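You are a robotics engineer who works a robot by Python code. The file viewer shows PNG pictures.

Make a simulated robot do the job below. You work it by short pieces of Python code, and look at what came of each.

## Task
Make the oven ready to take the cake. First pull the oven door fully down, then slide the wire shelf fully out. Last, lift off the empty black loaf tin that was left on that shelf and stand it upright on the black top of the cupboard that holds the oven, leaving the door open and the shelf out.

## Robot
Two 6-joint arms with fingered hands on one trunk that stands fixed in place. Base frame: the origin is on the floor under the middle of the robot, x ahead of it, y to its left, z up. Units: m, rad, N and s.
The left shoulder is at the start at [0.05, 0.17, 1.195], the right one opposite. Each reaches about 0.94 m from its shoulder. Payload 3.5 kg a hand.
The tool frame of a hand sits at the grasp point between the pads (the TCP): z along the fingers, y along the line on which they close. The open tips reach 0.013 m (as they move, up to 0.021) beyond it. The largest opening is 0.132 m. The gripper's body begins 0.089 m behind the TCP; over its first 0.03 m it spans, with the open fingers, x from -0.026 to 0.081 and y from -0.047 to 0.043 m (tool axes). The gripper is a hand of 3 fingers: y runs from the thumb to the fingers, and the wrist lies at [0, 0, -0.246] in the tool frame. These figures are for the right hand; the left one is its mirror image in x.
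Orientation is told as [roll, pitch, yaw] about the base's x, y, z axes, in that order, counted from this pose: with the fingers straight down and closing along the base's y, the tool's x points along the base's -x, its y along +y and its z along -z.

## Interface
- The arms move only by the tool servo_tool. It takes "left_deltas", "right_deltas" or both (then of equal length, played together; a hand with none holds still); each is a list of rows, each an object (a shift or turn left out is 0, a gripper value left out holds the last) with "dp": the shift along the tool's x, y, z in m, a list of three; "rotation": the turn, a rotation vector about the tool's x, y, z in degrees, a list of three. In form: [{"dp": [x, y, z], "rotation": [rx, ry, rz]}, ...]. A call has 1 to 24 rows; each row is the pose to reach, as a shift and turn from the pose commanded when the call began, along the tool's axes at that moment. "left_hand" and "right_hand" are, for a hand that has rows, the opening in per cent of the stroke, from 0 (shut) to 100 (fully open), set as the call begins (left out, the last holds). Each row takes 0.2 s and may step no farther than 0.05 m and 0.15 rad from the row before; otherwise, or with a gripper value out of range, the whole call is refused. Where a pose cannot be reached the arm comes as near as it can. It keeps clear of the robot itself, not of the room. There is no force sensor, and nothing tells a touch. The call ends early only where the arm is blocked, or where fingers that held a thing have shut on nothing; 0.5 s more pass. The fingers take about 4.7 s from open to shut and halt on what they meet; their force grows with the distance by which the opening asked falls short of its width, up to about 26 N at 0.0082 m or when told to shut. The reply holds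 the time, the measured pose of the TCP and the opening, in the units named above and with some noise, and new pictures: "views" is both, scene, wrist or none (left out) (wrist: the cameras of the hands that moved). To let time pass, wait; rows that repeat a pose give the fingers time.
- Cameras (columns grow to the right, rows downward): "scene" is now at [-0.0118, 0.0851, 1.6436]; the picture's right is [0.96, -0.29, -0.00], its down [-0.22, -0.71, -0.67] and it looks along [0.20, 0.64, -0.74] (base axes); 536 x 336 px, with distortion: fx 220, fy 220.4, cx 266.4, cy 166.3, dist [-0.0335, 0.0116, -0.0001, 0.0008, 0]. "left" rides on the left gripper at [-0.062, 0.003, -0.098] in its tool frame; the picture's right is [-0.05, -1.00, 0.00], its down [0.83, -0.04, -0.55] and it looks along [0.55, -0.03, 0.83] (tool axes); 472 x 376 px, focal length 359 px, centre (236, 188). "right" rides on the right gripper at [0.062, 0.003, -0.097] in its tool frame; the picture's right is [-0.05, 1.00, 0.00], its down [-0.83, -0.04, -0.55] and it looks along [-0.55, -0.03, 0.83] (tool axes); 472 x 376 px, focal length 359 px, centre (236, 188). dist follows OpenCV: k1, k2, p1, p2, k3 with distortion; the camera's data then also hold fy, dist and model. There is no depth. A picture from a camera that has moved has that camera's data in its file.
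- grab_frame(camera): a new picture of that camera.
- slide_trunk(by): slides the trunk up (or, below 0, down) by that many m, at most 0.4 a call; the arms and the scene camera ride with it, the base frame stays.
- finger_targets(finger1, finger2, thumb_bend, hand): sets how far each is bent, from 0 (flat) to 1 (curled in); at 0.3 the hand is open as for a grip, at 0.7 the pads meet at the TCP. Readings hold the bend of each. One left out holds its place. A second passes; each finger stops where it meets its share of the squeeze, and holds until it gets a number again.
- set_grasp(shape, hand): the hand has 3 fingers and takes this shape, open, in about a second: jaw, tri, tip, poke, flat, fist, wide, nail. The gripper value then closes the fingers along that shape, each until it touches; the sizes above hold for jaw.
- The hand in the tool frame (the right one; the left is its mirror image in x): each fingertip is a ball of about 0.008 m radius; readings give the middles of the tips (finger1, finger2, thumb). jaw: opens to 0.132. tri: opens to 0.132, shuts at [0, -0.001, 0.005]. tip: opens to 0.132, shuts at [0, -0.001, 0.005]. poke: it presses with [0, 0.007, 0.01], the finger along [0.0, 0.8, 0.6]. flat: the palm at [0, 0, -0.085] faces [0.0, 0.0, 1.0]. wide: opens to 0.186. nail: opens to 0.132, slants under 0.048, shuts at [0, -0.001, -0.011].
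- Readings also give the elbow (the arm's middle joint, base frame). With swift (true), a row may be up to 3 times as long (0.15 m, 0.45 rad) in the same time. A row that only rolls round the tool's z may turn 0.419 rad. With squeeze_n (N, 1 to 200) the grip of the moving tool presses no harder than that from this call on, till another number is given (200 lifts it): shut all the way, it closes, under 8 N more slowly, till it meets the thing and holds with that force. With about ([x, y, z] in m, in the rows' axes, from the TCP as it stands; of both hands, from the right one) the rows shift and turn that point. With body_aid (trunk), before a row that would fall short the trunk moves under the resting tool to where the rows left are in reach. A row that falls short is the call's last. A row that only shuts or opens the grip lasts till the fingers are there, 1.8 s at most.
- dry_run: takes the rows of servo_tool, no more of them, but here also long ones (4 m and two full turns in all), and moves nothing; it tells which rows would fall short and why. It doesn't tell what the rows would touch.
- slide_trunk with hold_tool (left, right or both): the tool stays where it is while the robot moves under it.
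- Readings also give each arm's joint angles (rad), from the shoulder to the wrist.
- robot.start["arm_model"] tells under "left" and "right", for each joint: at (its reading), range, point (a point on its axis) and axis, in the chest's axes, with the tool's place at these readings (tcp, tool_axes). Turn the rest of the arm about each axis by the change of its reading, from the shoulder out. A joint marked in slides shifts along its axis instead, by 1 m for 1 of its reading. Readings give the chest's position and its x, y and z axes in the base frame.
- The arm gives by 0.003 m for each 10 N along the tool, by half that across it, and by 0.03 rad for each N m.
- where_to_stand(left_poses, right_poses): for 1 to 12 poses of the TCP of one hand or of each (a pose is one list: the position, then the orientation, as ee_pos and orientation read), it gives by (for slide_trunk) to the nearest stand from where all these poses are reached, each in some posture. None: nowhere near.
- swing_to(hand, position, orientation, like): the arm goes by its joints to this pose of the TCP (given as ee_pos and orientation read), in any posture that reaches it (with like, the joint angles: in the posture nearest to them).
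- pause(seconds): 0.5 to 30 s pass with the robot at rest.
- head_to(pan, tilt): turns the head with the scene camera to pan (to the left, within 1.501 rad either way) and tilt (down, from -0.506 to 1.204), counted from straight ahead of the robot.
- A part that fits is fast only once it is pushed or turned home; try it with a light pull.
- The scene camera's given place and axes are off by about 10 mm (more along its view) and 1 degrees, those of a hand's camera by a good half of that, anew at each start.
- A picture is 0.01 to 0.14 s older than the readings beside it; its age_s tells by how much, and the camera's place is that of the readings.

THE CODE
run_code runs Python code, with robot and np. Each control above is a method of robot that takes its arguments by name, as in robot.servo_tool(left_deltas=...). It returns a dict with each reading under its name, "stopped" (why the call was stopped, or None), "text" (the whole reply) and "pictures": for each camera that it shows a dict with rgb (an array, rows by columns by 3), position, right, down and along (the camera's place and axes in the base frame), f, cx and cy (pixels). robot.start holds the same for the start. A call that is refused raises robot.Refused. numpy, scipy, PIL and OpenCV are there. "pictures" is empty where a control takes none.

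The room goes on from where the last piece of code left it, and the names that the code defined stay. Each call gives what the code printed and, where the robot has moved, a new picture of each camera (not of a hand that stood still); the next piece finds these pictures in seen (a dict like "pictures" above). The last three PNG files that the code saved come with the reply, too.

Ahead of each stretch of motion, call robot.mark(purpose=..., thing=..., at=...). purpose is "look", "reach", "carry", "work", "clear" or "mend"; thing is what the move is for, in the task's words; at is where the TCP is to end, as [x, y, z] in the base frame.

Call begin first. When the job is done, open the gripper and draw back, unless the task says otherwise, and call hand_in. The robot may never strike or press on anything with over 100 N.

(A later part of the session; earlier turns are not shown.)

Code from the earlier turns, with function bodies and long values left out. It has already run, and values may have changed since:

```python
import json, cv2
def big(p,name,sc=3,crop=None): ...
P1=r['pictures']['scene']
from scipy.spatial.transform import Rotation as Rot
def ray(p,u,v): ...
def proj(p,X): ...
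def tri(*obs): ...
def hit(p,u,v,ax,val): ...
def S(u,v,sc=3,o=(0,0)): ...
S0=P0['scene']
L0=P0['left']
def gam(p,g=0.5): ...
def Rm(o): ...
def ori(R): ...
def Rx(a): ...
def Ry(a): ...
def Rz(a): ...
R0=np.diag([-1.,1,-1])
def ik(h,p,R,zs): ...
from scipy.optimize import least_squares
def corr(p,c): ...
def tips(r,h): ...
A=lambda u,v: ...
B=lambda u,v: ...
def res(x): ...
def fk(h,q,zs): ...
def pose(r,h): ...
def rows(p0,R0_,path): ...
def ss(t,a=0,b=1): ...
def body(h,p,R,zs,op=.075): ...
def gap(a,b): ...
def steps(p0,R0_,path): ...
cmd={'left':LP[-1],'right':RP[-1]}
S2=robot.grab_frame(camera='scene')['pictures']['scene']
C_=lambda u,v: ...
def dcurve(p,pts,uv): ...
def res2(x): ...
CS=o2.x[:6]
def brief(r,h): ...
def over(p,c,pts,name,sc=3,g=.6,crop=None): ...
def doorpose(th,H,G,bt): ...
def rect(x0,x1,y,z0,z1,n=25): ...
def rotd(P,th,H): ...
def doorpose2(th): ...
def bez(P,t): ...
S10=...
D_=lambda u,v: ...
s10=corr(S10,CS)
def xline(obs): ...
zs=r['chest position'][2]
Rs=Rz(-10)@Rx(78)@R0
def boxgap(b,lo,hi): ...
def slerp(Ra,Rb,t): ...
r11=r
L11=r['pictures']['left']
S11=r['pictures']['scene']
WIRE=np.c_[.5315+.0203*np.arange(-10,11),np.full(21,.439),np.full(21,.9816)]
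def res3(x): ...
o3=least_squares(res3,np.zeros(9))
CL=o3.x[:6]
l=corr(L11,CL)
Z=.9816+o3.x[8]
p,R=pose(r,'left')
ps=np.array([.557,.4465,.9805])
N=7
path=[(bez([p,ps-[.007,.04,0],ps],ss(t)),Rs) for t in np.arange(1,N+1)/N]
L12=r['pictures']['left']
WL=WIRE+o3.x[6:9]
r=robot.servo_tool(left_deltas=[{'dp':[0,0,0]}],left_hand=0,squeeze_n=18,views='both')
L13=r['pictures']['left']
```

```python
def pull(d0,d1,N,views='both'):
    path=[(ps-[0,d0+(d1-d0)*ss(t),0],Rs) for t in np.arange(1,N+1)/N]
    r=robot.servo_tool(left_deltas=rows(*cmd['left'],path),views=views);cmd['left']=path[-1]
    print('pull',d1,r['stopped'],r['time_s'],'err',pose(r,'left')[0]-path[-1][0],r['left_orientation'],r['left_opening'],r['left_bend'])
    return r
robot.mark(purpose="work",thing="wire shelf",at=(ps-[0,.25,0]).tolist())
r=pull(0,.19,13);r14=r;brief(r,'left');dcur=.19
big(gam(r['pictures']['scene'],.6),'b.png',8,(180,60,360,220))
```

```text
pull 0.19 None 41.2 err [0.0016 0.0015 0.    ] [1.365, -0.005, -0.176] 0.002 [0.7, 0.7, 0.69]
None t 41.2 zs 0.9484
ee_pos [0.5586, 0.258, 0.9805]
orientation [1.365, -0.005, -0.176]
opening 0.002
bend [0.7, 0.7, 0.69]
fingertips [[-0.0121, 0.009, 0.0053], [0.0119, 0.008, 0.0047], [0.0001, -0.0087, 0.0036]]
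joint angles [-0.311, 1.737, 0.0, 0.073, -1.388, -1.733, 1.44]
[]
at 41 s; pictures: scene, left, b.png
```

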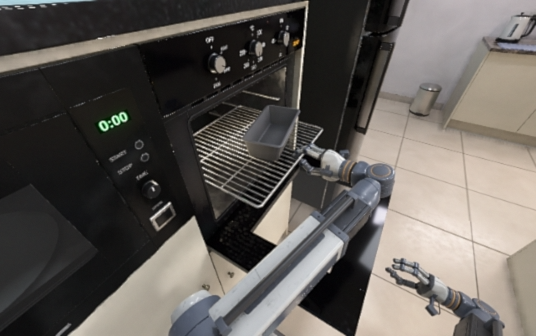

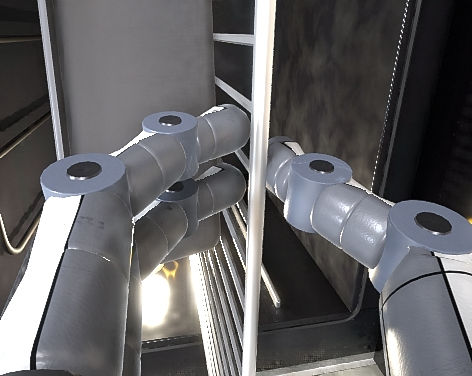

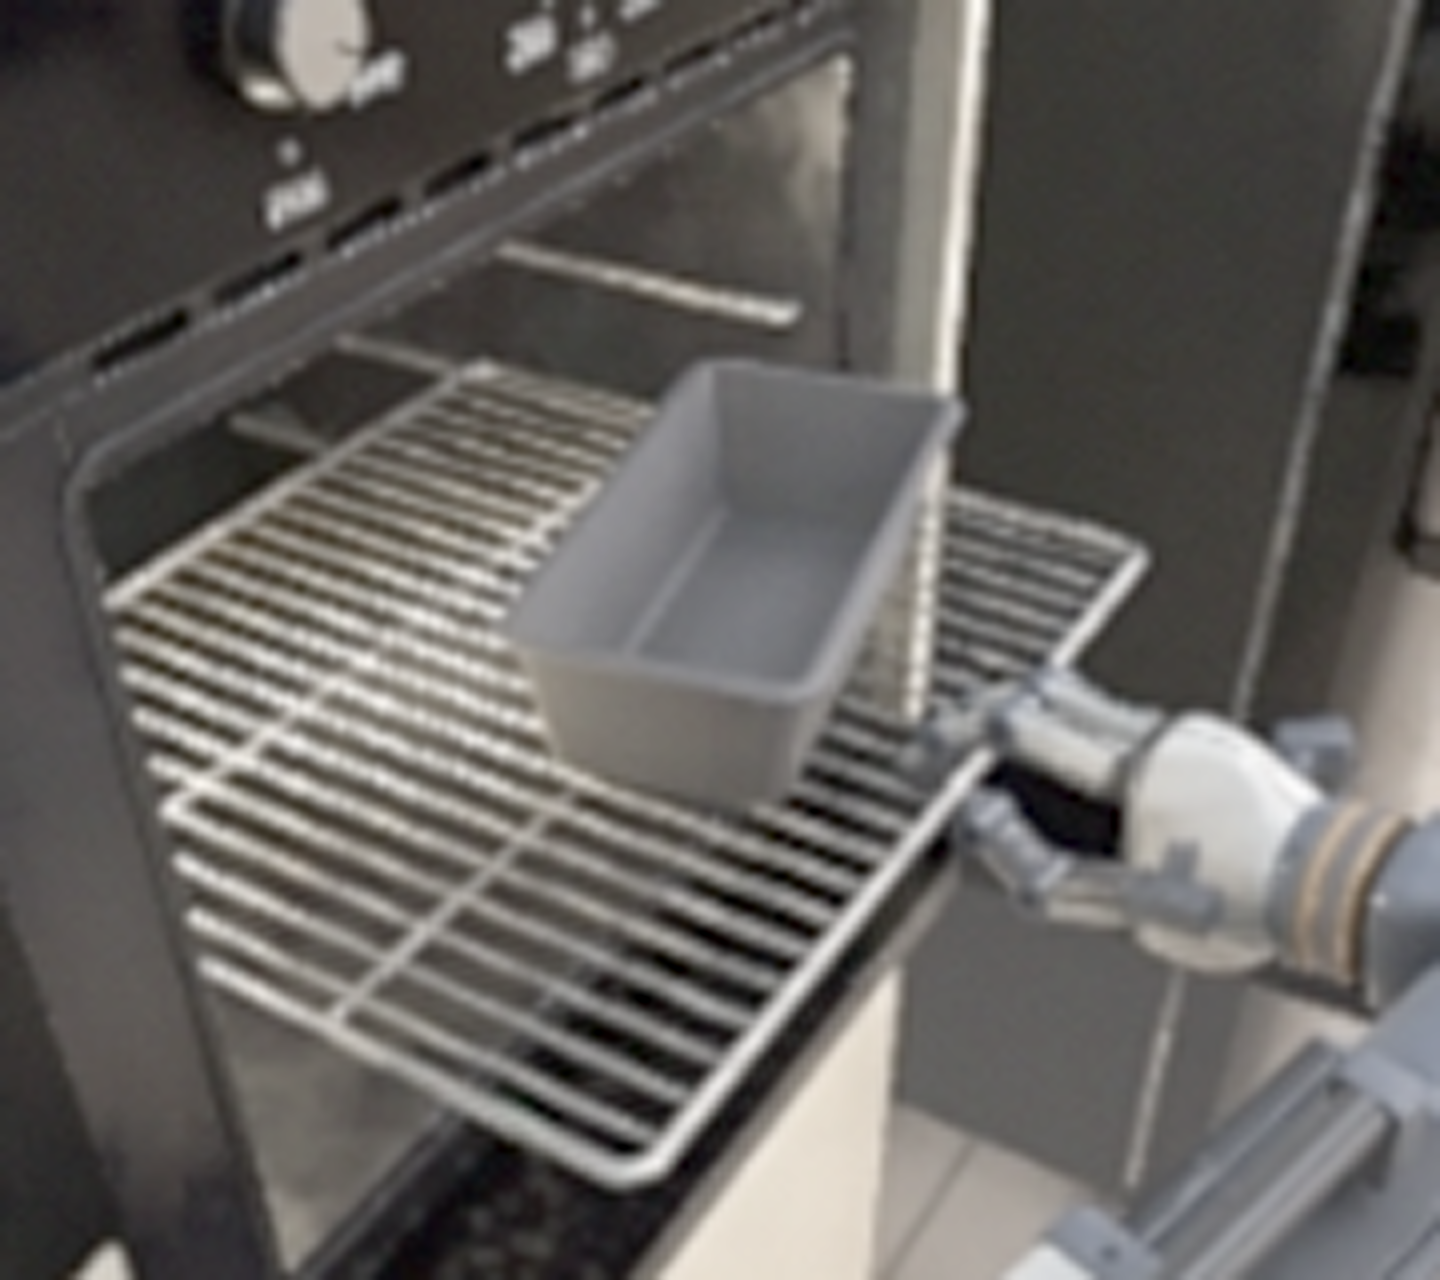

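```python
def shelf_y(Sc,guess):
    g=cv2.GaussianBlur(cv2.cvtColor(Sc['rgb'],cv2.COLOR_RGB2GRAY).astype(np.float32),(0,0),.6);q=corr(Sc,CS)
    from scipy.ndimage import map_coordinates as mc
    xs=np.r_[np.linspace(.35,.48,25),np.linspace(.68,.74,12)];ys=np.arange(guess-.03,guess+.025,.0005)
    def v(y): return mc(g,proj(q,np.c_[xs,xs*0+y,xs*0+.9816]).T[::-1],order=1)
    sc=[np.mean(np.minimum(v(y)-v(y-.006),v(y)-v(y+.006))) for y in ys]
    return ys[int(np.argmax(sc))]
y0=shelf_y(S10,.439);print(y0,y0-shelf_y(r['pictures']['scene'],.25))
off=dcur-(y0-shelf_y(r['pictures']['scene'],.25))
while dcur<.295:
    r=pull(dcur,dcur+.016,2);dcur+=.016
    out=y0-shelf_y(r['pictures']['scene'],.439-dcur);lag=pose(r,'left')[0][1]-cmd['left'][0][1]
    print('  out',out,'lag',lag)
    if r['stopped'] or lag>.0042 or dcur-out-off>.004 or abs(r['left_opening']-.002)>.002: break
r15=r;brief(r,'left')
big(gam(r['pictures']['scene'],.6),'b.png',8,(180,70,360,230));big(gam(r['pictures']['left'],.6),'a.png',3)
```

```text
0.44000000000000006 0.1875
pull 0.20600000000000002 None 42.0 err [ 0.0001  0.0007 -0.0009] [1.364, -0.007, -0.178] 0.002 [0.7, 0.7, 0.69]
  out 0.20450000000000004 lag 0.0007000000000000062
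pull 0.22200000000000003 None 42.8 err [ 0.0013  0.0025 -0.0005] [1.364, -0.007, -0.178] 0.002 [0.7, 0.7, 0.69]
  out 0.21950000000000006 lag 0.00250000000000003
pull 0.23800000000000004 None 43.4 err [ 0.0002  0.0066 -0.0012] [1.364, -0.007, -0.173] 0.0021 [0.69, 0.69, 0.69]
  out 0.22000000000000006 lag 0.00660000000000005
None t 43.4 zs 0.9497
ee_pos [0.5572, 0.2151, 0.9793]
orientation [1.364, -0.007, -0.173]
opening 0.0021
bend [0.69, 0.69, 0.69]
fingertips [[-0.0121, 0.009, 0.0053], [0.0119, 0.008, 0.0047], [0.0001, -0.0087, 0.0036]]
joint angles [-0.393, 1.731, 0.0, 0.089, -1.398, -1.815, 1.461]
[]
at 43 s; pictures: scene, left, b.png, a.png
```

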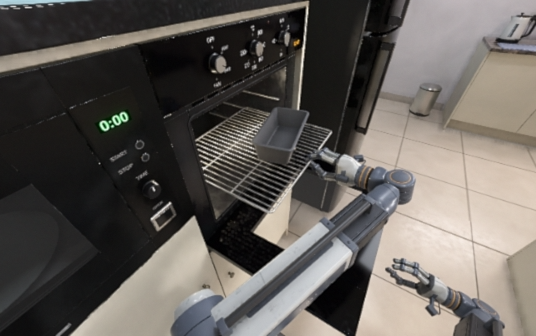

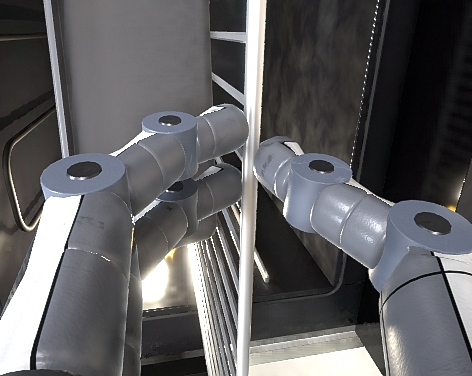

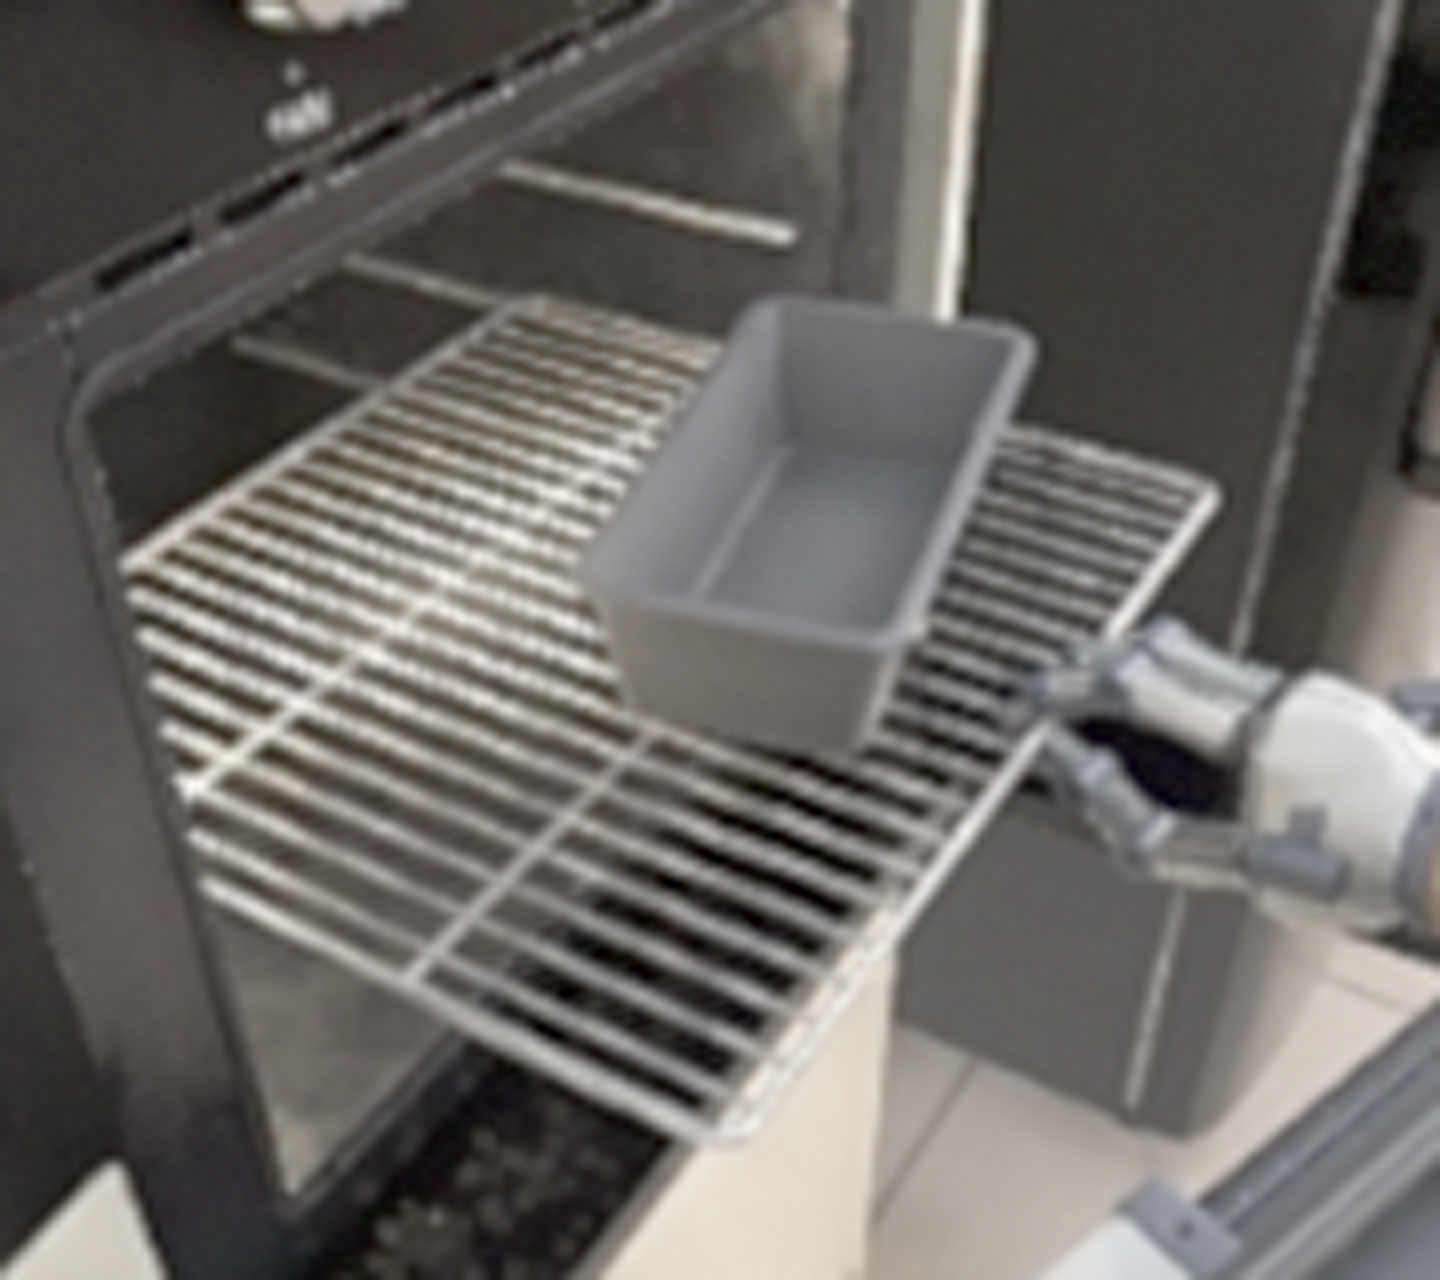

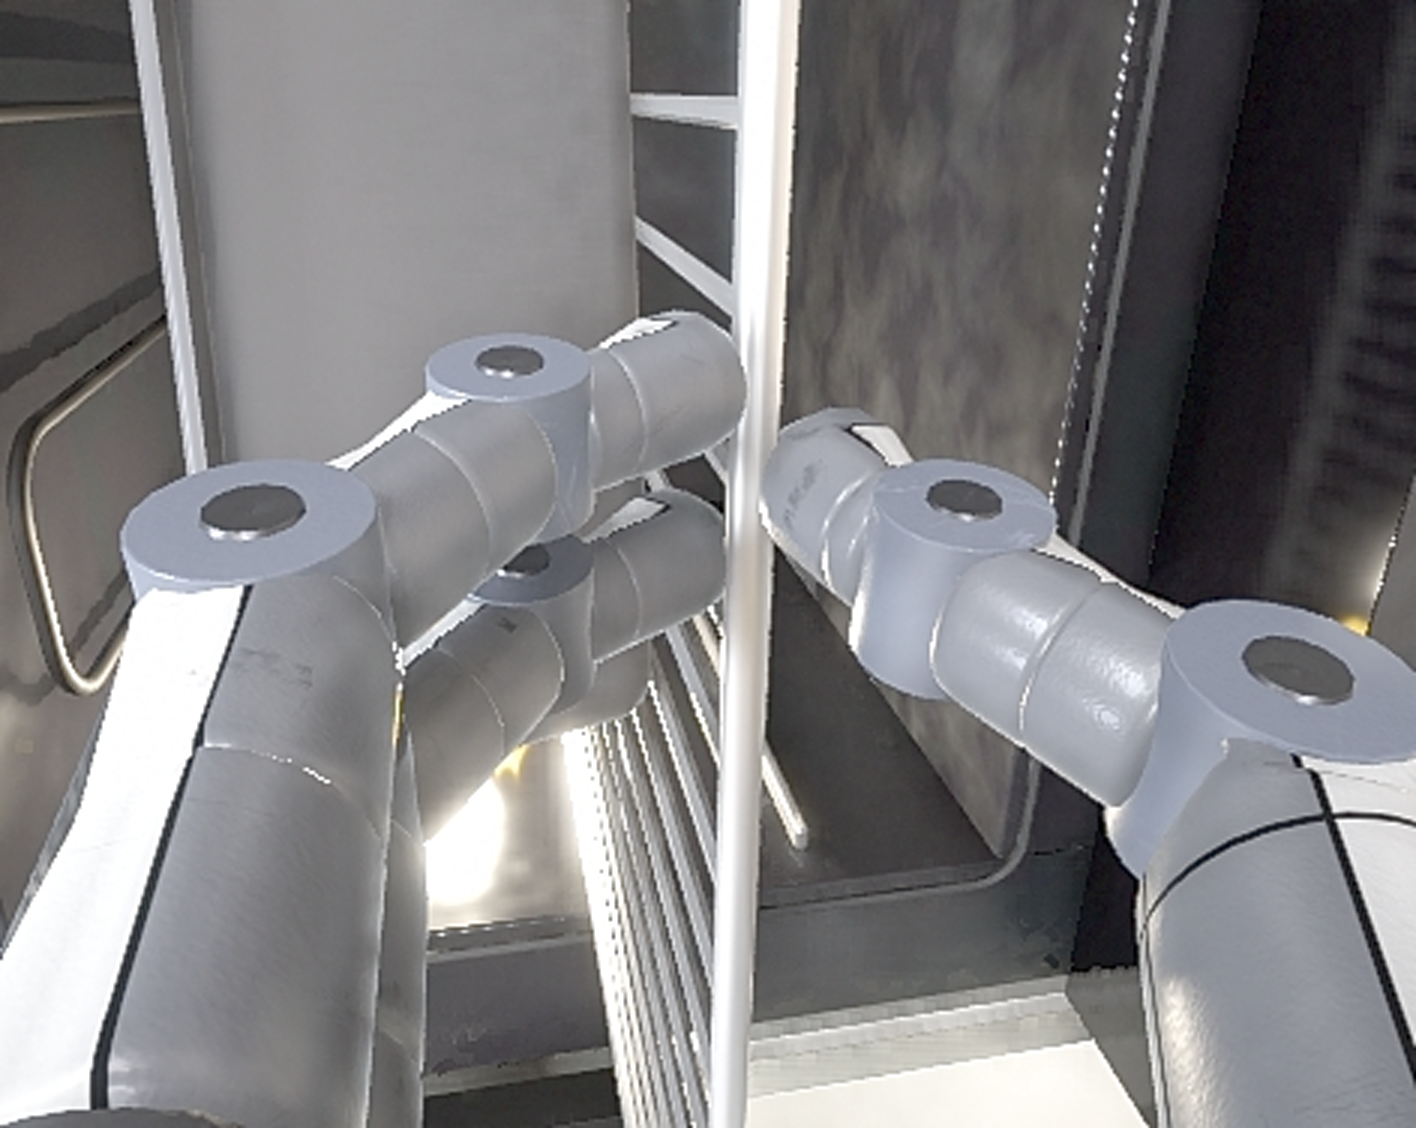

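```python
S15=r15['pictures']['scene'];L15=r15['pictures']['left']
fr=[robot.grab_frame(camera='scene')['pictures']['scene'] for i in range(6)]
SA=dict(fr[0]);SA['rgb']=np.mean([f['rgb'] for f in fr],0)
for k in('position','right','down','along'): SA[k]=np.mean([f[k] for f in fr],0)
big(gam(SA,.6),'a.png',16,(244,98,320,172))
E_=lambda u,v:S(u,v,8,(180,70));s15=corr(S15,CS)
for Z in(1.05,1.055,1.06): print([hit(s15,*E_(*a),2,Z) for a in[(568,585),(897,660),(1045,330),(762,290)]])
l11=corr(L11,CL);l12=corr(L12,CL)
# front rim as a line from the two hand views
def plane(p,a,b):
    o,d1=ray(p,*a);_,d2=ray(p,*b);n=np.cross(d1,d2);n/=np.linalg.norm(n);return n,n@o
n1,c1=plane(l11,S(440,0),S(462,300));n2,c2=plane(l12,S(116,0),S(173,460))
for x in(.5,.6): print(x,np.linalg.solve([n1[1:],n2[1:]],[c1-n1[0]*x,c2-n2[0]*x]))
print('top edge',xline([(corr(S0,CS),A(700,165)),(corr(S0,CS),A(1200,60)),(corr(P1,CS),B(600,222)),(corr(S2,CS),C_(350,292)),(corr(S2,CS),C_(740,110))]))
big(gam(SA,.6),'b.png',4,(0,0,340,150))
```

```text
[array([0.4608, 0.3727, 1.05  ]), array([0.4819, 0.25  , 1.05  ]), array([0.7337, 0.303 , 1.05  ]), array([0.7039, 0.432 , 1.05  ])]
[array([0.4551, 0.3683, 1.055 ]), array([0.4759, 0.2473, 1.055 ]), array([0.7242, 0.2995, 1.055 ]), array([0.6948, 0.4268, 1.055 ])]
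[array([0.4493, 0.3639, 1.06  ]), array([0.4698, 0.2446, 1.06  ]), array([0.7147, 0.2961, 1.06  ]), array([0.6857, 0.4216, 1.06  ])]
0.5 [0.4758 1.0507]
0.6 [0.4964 1.0498]
top edge (array([0.3879, 1.4027]), array([-0.0008,  0.0013, -0.0006, -0.001 ,  0.001 ]))
at 43 s; pictures: a.png, b.png
```

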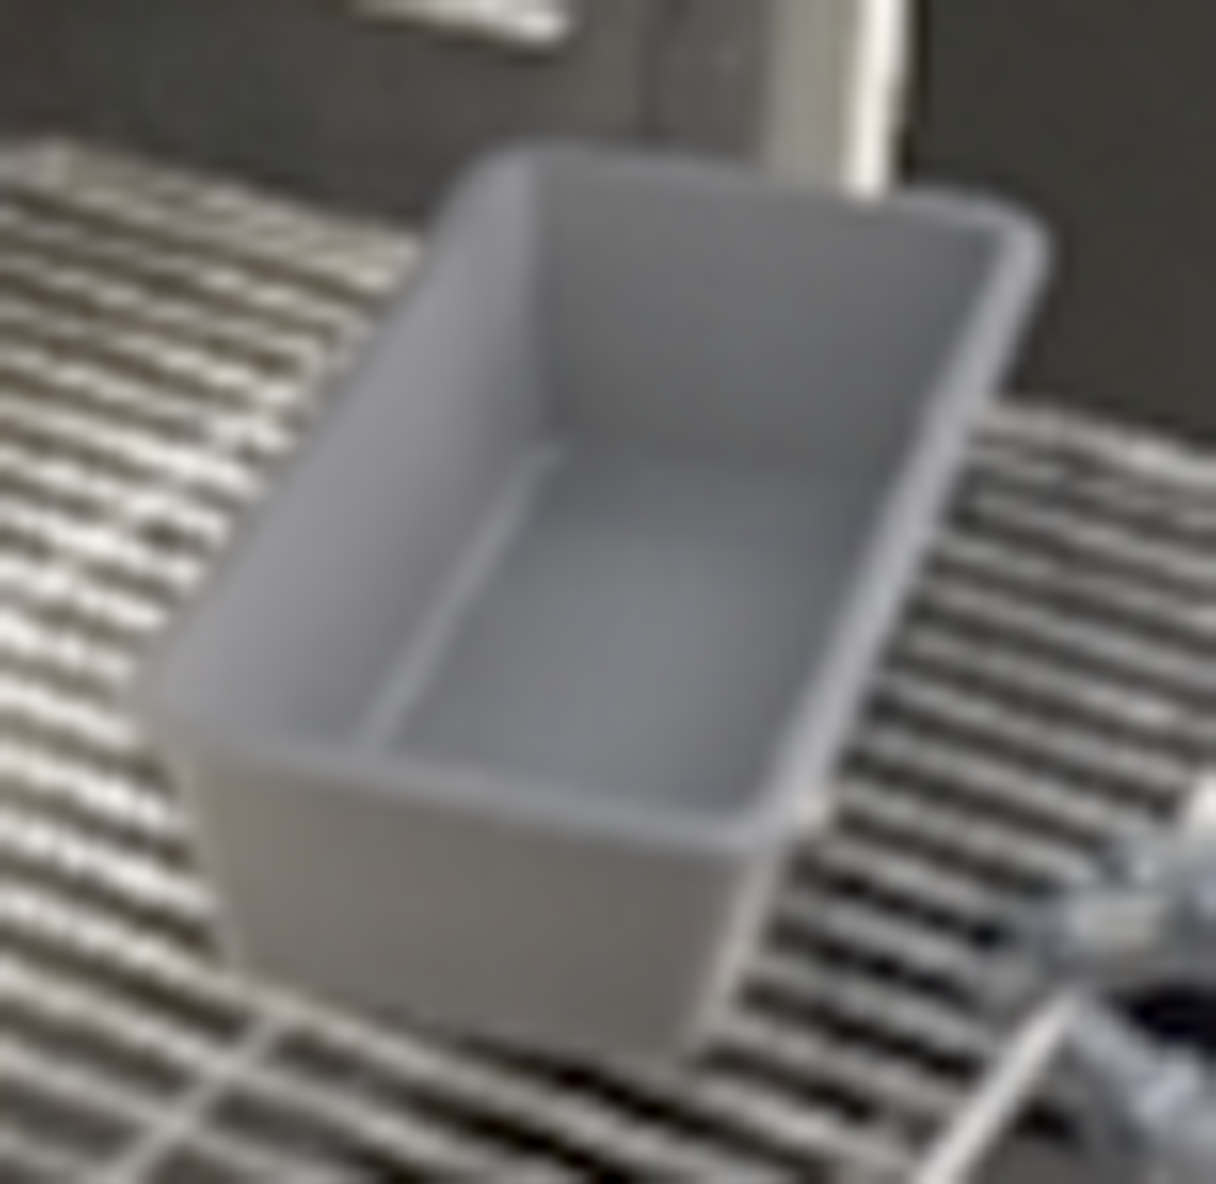

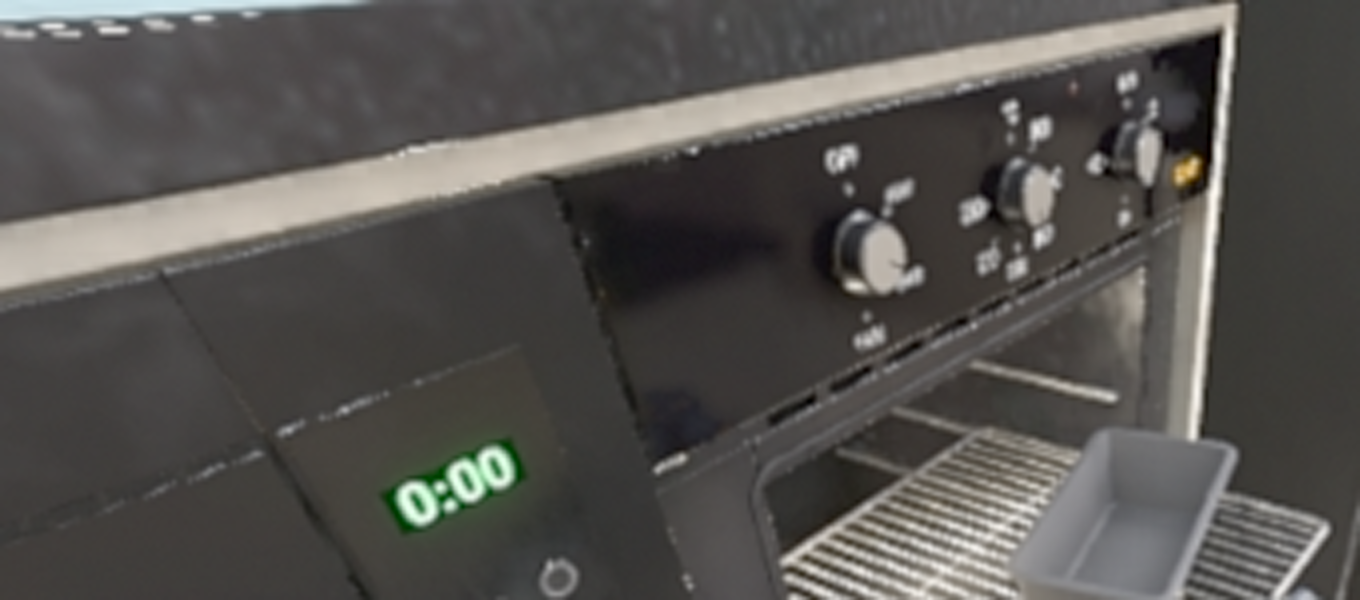

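```python
sa=corr(SA,CS);s2=corr(S2,CS);s0=corr(S0,CS);p1=corr(P1,CS)
KN=[]
for a,b,c,d in[((878,259),(414,588),(440,596),(598,430)),((1037,196),(603,450),(608,447),(872,360)),((1148,156),(745,345),(738,330),(1125,300))]:
    X,e=tri((sa,*S(*a,4)),(s2,*C_(*b)),(p1,*B(*c)),(s0,*A(*d)));KN.append(X);print(X,e)
print('top edge',xline([(s0,A(700,165)),(s0,A(1200,60)),(p1,B(600,222)),(s2,C_(350,292)),(s2,C_(740,110)),(sa,S(60,29,4)),(sa,S(250,14,4))]))
s11=corr(S11,CS);p,R=pose(r11,'left');w=p-.246*R[:,2];F_=lambda u,v:S(u,v,8,(180,60))
a_=w-[.05,.17,zs];ax=np.cross(a_,R[:,2]);ax/=np.linalg.norm(ax);print(w,ax)
for h in(.03,.035,.04,.045,-.035): print(h,(proj(s11,w+ax*h)[0]-[180,60]+.5)*8)
print('r',hit(s11,*F_(1165,715),2,w[2]+.035),hit(s11,*F_(1375,690),2,w[2]+.035))
G_=lambda u,v:S(u,v,16,(244,98))
def rt(x):
    c=np.array([x[0],x[1],1.052]);M=Rz(x[2]);e=[]
    for pts,k,sg,h in[([(430,220),(300,435),(190,620)],1,1,x[4]),([(1025,325),(915,555),(850,735)],1,-1,x[4]),([(620,150),(820,190),(950,197)],0,1,x[3]),([(260,765),(450,803),(680,853)],0,-1,x[3])]:
        for a in pts: e.append((M.T@(hit(sa,*G_(*a),2,1.052)-c))[k]-sg*h/2)
    return e
ot=least_squares(rt,[.59,.34,12,.25,.127]);print(ot.x,ot.fun)
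```

```text
[0.3855 0.3789 1.2844] [0.0018 0.0008 0.0009 0.0007]
[0.53   0.3803 1.2843] [0.0003 0.     0.0003 0.0005]
[0.682  0.3841 1.2815] [0.0011 0.0021 0.001  0.0021]
top edge (array([0.3914, 1.4003]), array([-0.0011,  0.001 , -0.0008, -0.0003,  0.0017, -0.0006,  0.0001]))
[0.4983 0.1265 1.0711] [-0.2332  0.2488  0.9401]
0.03 [1261.2665  712.921 ]
0.035 [1259.0769  700.9829]
0.04 [1256.8581  688.8942]
0.045 [1254.6094  676.6521]
-0.035 [1287.3038  855.5614]
r [0.4659 0.156  1.1061] [0.5104 0.1063 1.1061]
[ 0.5902  0.3368 13.4465  0.2516  0.1294] [ 0.0028 -0.0002 -0.0026 -0.0024  0.0017  0.0007  0.0023 -0.0038  0.0015  0.0012  0.0004 -0.0016]
at 43 s; pictures: none, as the robot has not moved
```

```python
TC=np.array([.592,.3375,1.052]);TY=12.8;BETA=42
Rt=Rz(TY)@Ry(-BETA)@R0;print(Rt[:,2])
pt=TC+Rt[:,2]*(.018/np.cos(np.radians(BETA)));zs=r['chest position'][2];print(pt,ik('left',pt,Rt,zs))
def seg(a,b,n): return [np.array(a)+(np.array(b)-np.array(a))*t for t in np.linspace(0,1,n)]
def hand(p,R,zs,half):
    P=[];zt=.005 if half<.076 else .005-(half-.076)*.7
    for x,sg in((.012,1),(-.012,1),(0,-1)):
        pip=[x,sg*(.044+.4*half),-.042-.27*half]
        P+=[(q,.0105) for q in seg([x,sg*half,zt],pip,7)+seg(pip,[x,sg*.03,-.1],5)]
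    P+=[(np.array([0,y,-.113]),.029) for y in(-.02,0,.02)]+[(np.array([0,0,-z]),.036) for z in(.15,.18,.21)]+[(np.array([0,0,-.246]),.045),(np.array([-.064,0,-.105]),.022)]
    X=[p+R@a for a,b in P];rad=[b for a,b in P];sh=np.array([.05,.17,zs]);w=p-.246*R[:,2];L=np.linalg.norm(w-sh)
    for d in np.arange(.05,L,.03): X.append(sh+(w-sh)*d/L);rad.append(.055 if d<L-.09 else .04)
    return np.array(X),np.array(rad)
def tinpts():
    P=[]
    for z,l,w in((0,.126,.064),(-.02,.117,.054),(-.045,.111,.05),(-.07,.106,.045)):
        P+=seg([l,w,z],[-l,w,z],26)+seg([l,-w,z],[-l,-w,z],26)+seg([l,w,z],[l,-w,z],13)+seg([-l,w,z],[-l,-w,z],13)
    return np.array(P)
TP=tinpts();tin=(TC+TP@Rz(TY).T,np.zeros(len(TP)))
def room(b): return min(boxgap(b,[-.4,.388,1.36],[.88,1,1.402]),boxgap(b,[-.4,.398,1.22],[.86,1,1.36]),boxgap(b,[-.4,.415,1.16],[.86,1,1.36]),boxgap(b,[-.4,.398,0],[.245,1,1.36]),boxgap(b,[.75,.415,0],[.86,1,1.36]),boxgap(b,[.24,.415,0],[.33,1,1.36]),*[boxgap(b,[k[0]-.022,.374,1.262],[k[0]+.022,.4,1.306]) for k in KN])
def shelf(b): return boxgap(b,[.33,.215,.976],[.755,.6,.984])
def resample(f,N,wrot=.3,mix=.8):
    T=np.linspace(0,1,300);Q=[f(t) for t in T]
    d=[max(np.linalg.norm(a[0]-b[0]),wrot*Rot.from_matrix(a[1].T@b[1]).magnitude()) for a,b in zip(Q,Q[1:])];c=np.r_[0,np.cumsum(d)]
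    return [f(np.interp((mix*ss(t)+(1-mix)*t)*c[-1],c,T)) for t in np.arange(1,N+1)/N]
p0,Rq=cmd['left'];pab=pt+np.array([-.012,-.006,.055])
fa=lambda t:(bez([p0,p0+[0,-.045,.08],[.57,.22,1.17],pab+[-.012,-.035,.055],pab],t),slerp(Rq,Rt,ss(t,.05,1)))
AP=resample(fa,17)
for a in AP+[(pt,Rt)]:
    print(a[0],ik('left',*a,zs),[(round(gap(b,tin),3),round(shelf(b),3),round(room(b),3)) for b in (hand(*a,zs,.101),hand(*a,zs,.09))].__repr__().replace('np.float64',''))
print(steps(p0,Rq,AP),robot.dry_run(left_deltas=rows(p0,Rq,AP+[(pt,Rt)]))['text'])
```

```text
[ 0.6525  0.1482 -0.7431]
[0.6078 0.3411 1.034 ] [18.7191 32.488   0.4973 -4.01   80.6628  5.0574]
[0.5571 0.2042 0.989 ] [-23.548   10.1027   0.5155  80.186  105.1922   7.3602] [((0.049), (0.083), (0.193)), ((0.038), (0.071), (0.193))]
[0.5574 0.1985 1.0045] [-24.1133  11.7891   0.521   80.6119 106.0033   8.88  ] [((0.064), (0.073), (0.193)), ((0.052), (0.06), (0.193))]
[0.5584 0.1944 1.0268] [-24.385   14.816    0.5278  79.9119 106.5821  10.4361] [((0.081), (0.061), (0.193)), ((0.069), (0.048), (0.193))]
[0.5603 0.1951 1.0531] [-23.8924  19.319    0.5352  76.8938 106.606   11.2141] [((0.099), (0.054), (0.181)), ((0.086), (0.042), (0.184))]
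[0.5624 0.2    1.0741] [-22.6853  23.6537   0.5409  72.4814 106.1636  10.9773] [((0.111), (0.056), (0.16)), ((0.098), (0.045), (0.165))]
[0.5648 0.2075 1.091 ] [-20.8813  27.6944   0.5452  67.1248 105.4254  10.158 ] [((0.114), (0.062), (0.138)), ((0.101), (0.054), (0.145))]
[0.5673 0.2168 1.1048] [-18.4662  31.4318   0.5481  60.9201 104.4227   8.9889] [((0.109), (0.071), (0.118)), ((0.097), (0.065), (0.126))]
[0.5699 0.2275 1.1156] [-15.4188  34.7844   0.5497  53.9534 103.1605   7.6392] [((0.106), (0.082), (0.098)), ((0.094), (0.076), (0.108))]
[0.5726 0.2394 1.1234] [-11.747   37.6492   0.5497  46.3364 101.6475   6.2565] [((0.104), (0.094), (0.082)), ((0.092), (0.088), (0.09))]
[0.5754 0.2519 1.1284] [-7.5156 39.923   0.5483 38.2312 99.906   4.9722] [((0.102), (0.104), (0.064)), ((0.09), (0.098), (0.073))]
[0.5783 0.265  1.1305] [-2.8657 41.5213  0.5455 29.8699 97.9751  3.8984] [((0.1), (0.112), (0.049)), ((0.088), (0.107), (0.06))]
[0.5813 0.2784 1.1297] [ 1.9849 42.3957  0.5416 21.5576 95.9077  3.1246] [((0.096), (0.113), (0.038)), ((0.085), (0.113), (0.045))]
[0.5843 0.2918 1.126 ] [ 6.7703 42.5446  0.5369 13.6479 93.7612  2.7145] [((0.087), (0.112), (0.02)), ((0.08), (0.112), (0.028))]
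[0.5875 0.3051 1.1193] [11.2331 42.0044  0.5316  6.4956 91.5768  2.7116] [((0.07), (0.11), (0.008)), ((0.063), (0.11), (0.019))]
[0.5909 0.3188 1.1087] [15.2101 40.7734  0.5258  0.3911 89.3084  3.1775] [((0.055), (0.106), (0.004)), ((0.046), (0.106), (0.012))]
[0.5941 0.3297 1.0967] [17.6465 39.3109  0.5209 -2.9668 87.4806  3.9299] [((0.044), (0.102), (0.002)), ((0.034), (0.098), (0.006))]
[0.5958 0.3351 1.089 ] [18.4607 38.4148  0.5184 -3.7912 86.5615  4.4406] [((0.041), (0.096), (0.002)), ((0.029), (0.09), (0.006))]
[0.6078 0.3411 1.034 ] [18.7191 32.488   0.4973 -4.01   80.6628  5.0574] [((0.018), (0.041), (0.047)), ((0.011), (0.035), (0.047))]
(np.float64(0.026335056022239237), 0.1321488054533179) every row is in reach
left fingertips at the last pose, as now bent (base frame): [[0.618, 0.353, 1.038], [0.6, 0.349, 1.022], [0.612, 0.333, 1.031]]
at 43 s; pictures: scene
```

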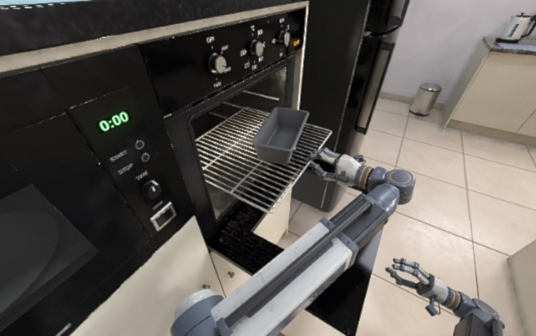

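```python
pab=pt+np.array([-.005,-.011,.03]);Rab=Rz(TY)@Rx(7)@Ry(-BETA)@R0
fa=lambda t:(bez([p0,p0+[0,-.04,.07],[.575,.225,1.115],pab+[-.008,-.035,.03],pab],t),slerp(Rq,Rab,.8*ss(t,.05,1)+.2*t*t))
AP=resample(fa,16)
FIN=[(pab+(pt-pab)*np.array([ss(t),ss(t,0,.8),ss(t)]),slerp(Rab,Rt,ss(t))) for t in np.arange(1,6)/5]
for a in AP+FIN:
    print(a[0],ik('left',*a,zs),np.array([(gap(b,tin),shelf(b),room(b)) for b in (hand(*a,zs,.101),hand(*a,zs,.088))]).ravel())
print(steps(p0,Rq,AP),robot.dry_run(left_deltas=rows(p0,Rq,AP+FIN))['text'])
print('cavity top',hit(s10,*D_(500,290),1,.425),hit(s10,*D_(800,120),1,.425))
```

```text
[0.5571 0.2043 0.9886] [-23.5328  10.0675   0.5154  80.1639 105.1694   7.317 ] [0.0488 0.0837 0.1927 0.0357 0.069  0.1927]
[0.5577 0.1989 1.0037] [-24.0458  11.7774   0.5208  80.4297 105.9044   8.7221] [0.0626 0.0737 0.1929 0.0485 0.0583 0.1929]
[0.5598 0.1964 1.0255] [-24.0657  15.044    0.5272  79.0658 106.1453   9.9307] [0.0781 0.0612 0.1927 0.0631 0.0455 0.1927]
[0.563  0.2    1.0452] [-23.1774  18.9755   0.5317  75.5403 105.5371  10.0267] [0.0883 0.053  0.1799 0.0729 0.038  0.1793]
[0.5664 0.2071 1.0595] [-21.676   22.5666   0.5341  71.0055 104.4645   9.3959] [0.0941 0.0501 0.1608 0.0786 0.0366 0.1632]
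[0.5701 0.2164 1.0704] [-19.6096  25.9388   0.5349  65.6209 103.0496   8.4114] [0.098  0.0494 0.141  0.0827 0.0366 0.1454]
[0.5739 0.2273 1.0786] [-16.9766  29.0424   0.5344  59.495  101.3391   7.2806] [0.1011 0.0502 0.1216 0.0858 0.0393 0.1264]
[0.5778 0.2394 1.0842] [-13.7879  31.7866   0.5326  52.7406  99.3753   6.1613] [0.1011 0.0528 0.1032 0.0858 0.0435 0.1072]
[0.5817 0.2521 1.0875] [-10.0955  34.0725   0.5298  45.5019  97.212    5.1798] [0.0935 0.0564 0.0832 0.0784 0.0485 0.0889]
[0.5856 0.2652 1.0886] [-6.012  35.8142  0.5262 37.9753 94.9185  4.4303] [0.0858 0.0603 0.0641 0.0707 0.0536 0.0721]
[0.5893 0.2783 1.0877] [-1.7178 36.9591  0.5222 30.4214 92.5782  3.9726] [0.0779 0.0639 0.0466 0.0627 0.0582 0.0567]
[0.5929 0.291  1.085 ] [ 2.5523 37.5057  0.5181 23.1589 90.2829  3.8288] [0.062  0.067  0.0339 0.0543 0.0622 0.0468]
[0.5961 0.3031 1.0807] [ 6.5406 37.5132  0.5141 16.54   88.1261  3.9823] [0.0473 0.069  0.0297 0.0387 0.065  0.0407]
[0.5989 0.314  1.0753] [10.0015 37.0993  0.5105 10.9215 86.1981  4.3771] [0.0357 0.0698 0.0263 0.0256 0.0656 0.0341]
[0.6012 0.3235 1.0692] [12.7166 36.4337  0.5076  6.6466 84.5923  4.9155] [0.0288 0.0688 0.0228 0.0158 0.064  0.0281]
[0.6028 0.3301 1.064 ] [14.3874 35.7989  0.5056  4.1553 83.5068  5.4048] [0.0265 0.0664 0.022  0.0121 0.0613 0.0271]
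[0.6033 0.3318 1.0609] [14.9229 35.4691  0.5048  3.253  83.2005  5.3962] [0.0248 0.0646 0.0242 0.0105 0.0593 0.029 ]
[0.6046 0.3356 1.0534] [16.1483 34.6636  0.5028  1.1323 82.4783  5.3751] [0.0232 0.0602 0.0313 0.0097 0.0545 0.0355]
[0.606  0.3394 1.0446] [17.4975 33.6719  0.5005 -1.3296 81.632   5.3315] [0.0213 0.055  0.0403 0.0101 0.0483 0.0436]
[0.6073 0.3411 1.0371] [18.4258 32.834   0.4984 -3.2624 80.9441  5.1854] [0.0196 0.0452 0.0471 0.0094 0.0382 0.0471]
[0.6078 0.3411 1.034 ] [18.7191 32.488   0.4973 -4.01   80.6628  5.0574] [0.0178 0.0408 0.0469 0.0091 0.034  0.0469]
(np.float64(0.021994687667063067), 0.123366888702492) every row is in reach
left fingertips at the last pose, as now bent (base frame): [[0.618, 0.353, 1.038], [0.6, 0.349, 1.022], [0.612, 0.333, 1.031]]
cavity top [0.4418 0.425  1.1798] [0.5547 0.425  1.1797]
at 43 s; pictures: scene
```

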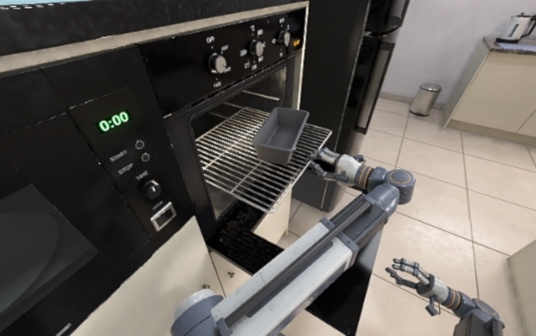

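```python
robot.mark(purpose="clear",thing="wire shelf",at=p0.tolist())
r=robot.set_grasp(shape='wide',hand='left');brief(r,'left')
assert r['left_opening']>.17 and r['stopped'] is None
pm=pose(r,'left');base=(p0,Rq) if np.linalg.norm(pm[0]-p0)<.003 else pm
robot.mark(purpose="reach",thing="black loaf tin",at=pt.tolist())
r=robot.servo_tool(left_deltas=rows(*base,AP),left_hand=92,views='both');r16=r;cmd['left']=AP[-1];brief(r,'left');print(AP[-1][0],ori(AP[-1][1]),tips(r,'left'))
L16=r['pictures']['left'];S16=r['pictures']['scene'];print('shelf out',y0-shelf_y(S16,.22))
over(L16,CL,np.r_[tin[0][:78],tin[0][-78:]],'a.png',3);over(S16,CS,np.r_[tin[0][:78],tips(r,'left')],'b.png',8,crop=(180,50,360,220))
```

```text
None t 44.3 zs 0.9492
ee_pos [0.5574, 0.2077, 0.9798]
orientation [1.363, -0.006, -0.175]
opening 0.1539
bend [0.06, 0.05, 0.32]
fingertips [[-0.0123, 0.0992, -0.0097], [0.0119, 0.0992, -0.0093], [0.0004, -0.0966, -0.01]]
joint angles [-0.405, 1.733, 0.0, 0.091, -1.396, -1.824, 1.461]
[]
Traceback (most recent call last):
  File "code36", line 3, in <module>
    assert r['left_opening']>.17 and r['stopped'] is None
           ^^^^^^^^^^^^^^^^^^^^^^^^^^^^^^^^^^^^^^^^^^^^^^
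AssertionError
at 44 s; pictures: scene, left
```

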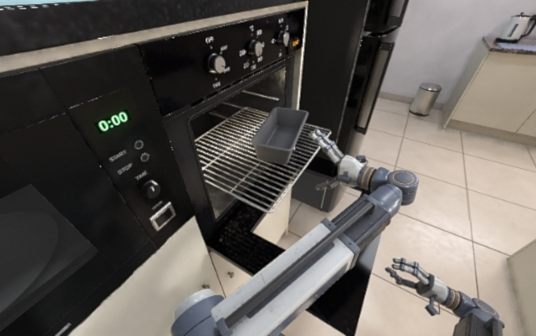

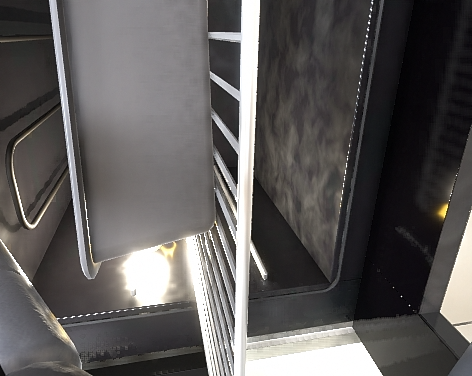

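```python
print('shelf out',y0-shelf_y(seen['scene'],.22));L15b=seen['left']
robot.mark(purpose="reach",thing="black loaf tin",at=pt.tolist())
r=robot.servo_tool(left_deltas=rows(p0,Rq,AP),views='both');r16=r;cmd['left']=AP[-1];brief(r,'left');print(AP[-1][0],ori(AP[-1][1]),tips(r,'left'))
L16=r['pictures']['left'];S16=r['pictures']['scene'];print('shelf out',y0-shelf_y(S16,.22))
over(L16,CL,np.r_[tin[0][:78],tin[0][-78:]],'a.png',3);over(S16,CS,np.r_[tin[0][:78],tips(r,'left')],'b.png',8,crop=(180,50,360,220));over(L15b,CL,np.r_[tin[0][:78],tin[0][-78:]],'c.png',3)
```

```text
shelf out 0.22000000000000003
None t 48.1 zs 0.9493
ee_pos [0.6034, 0.3311, 1.0647]
orientation [0.164, -0.731, 0.111]
opening 0.1859
bend [0.02, 0.02, 0.0]
fingertips [[-0.0123, 0.1019, -0.0126], [0.0114, 0.1022, -0.0122], [0.0003, -0.1023, -0.0158]]
joint angles [0.253, 2.199, 0.0, 0.086, -0.068, -1.456, 1.471]
[]
[0.6028 0.3301 1.064 ] [ 0.1637 -0.7263  0.1141] [[0.5823 0.4278 1.0946]
 [0.565  0.4263 1.0785]
 [0.6154 0.2283 1.0637]]
shelf out 0.22050000000000003
at 48 s; pictures: scene, left, a.png, b.png, c.png
```

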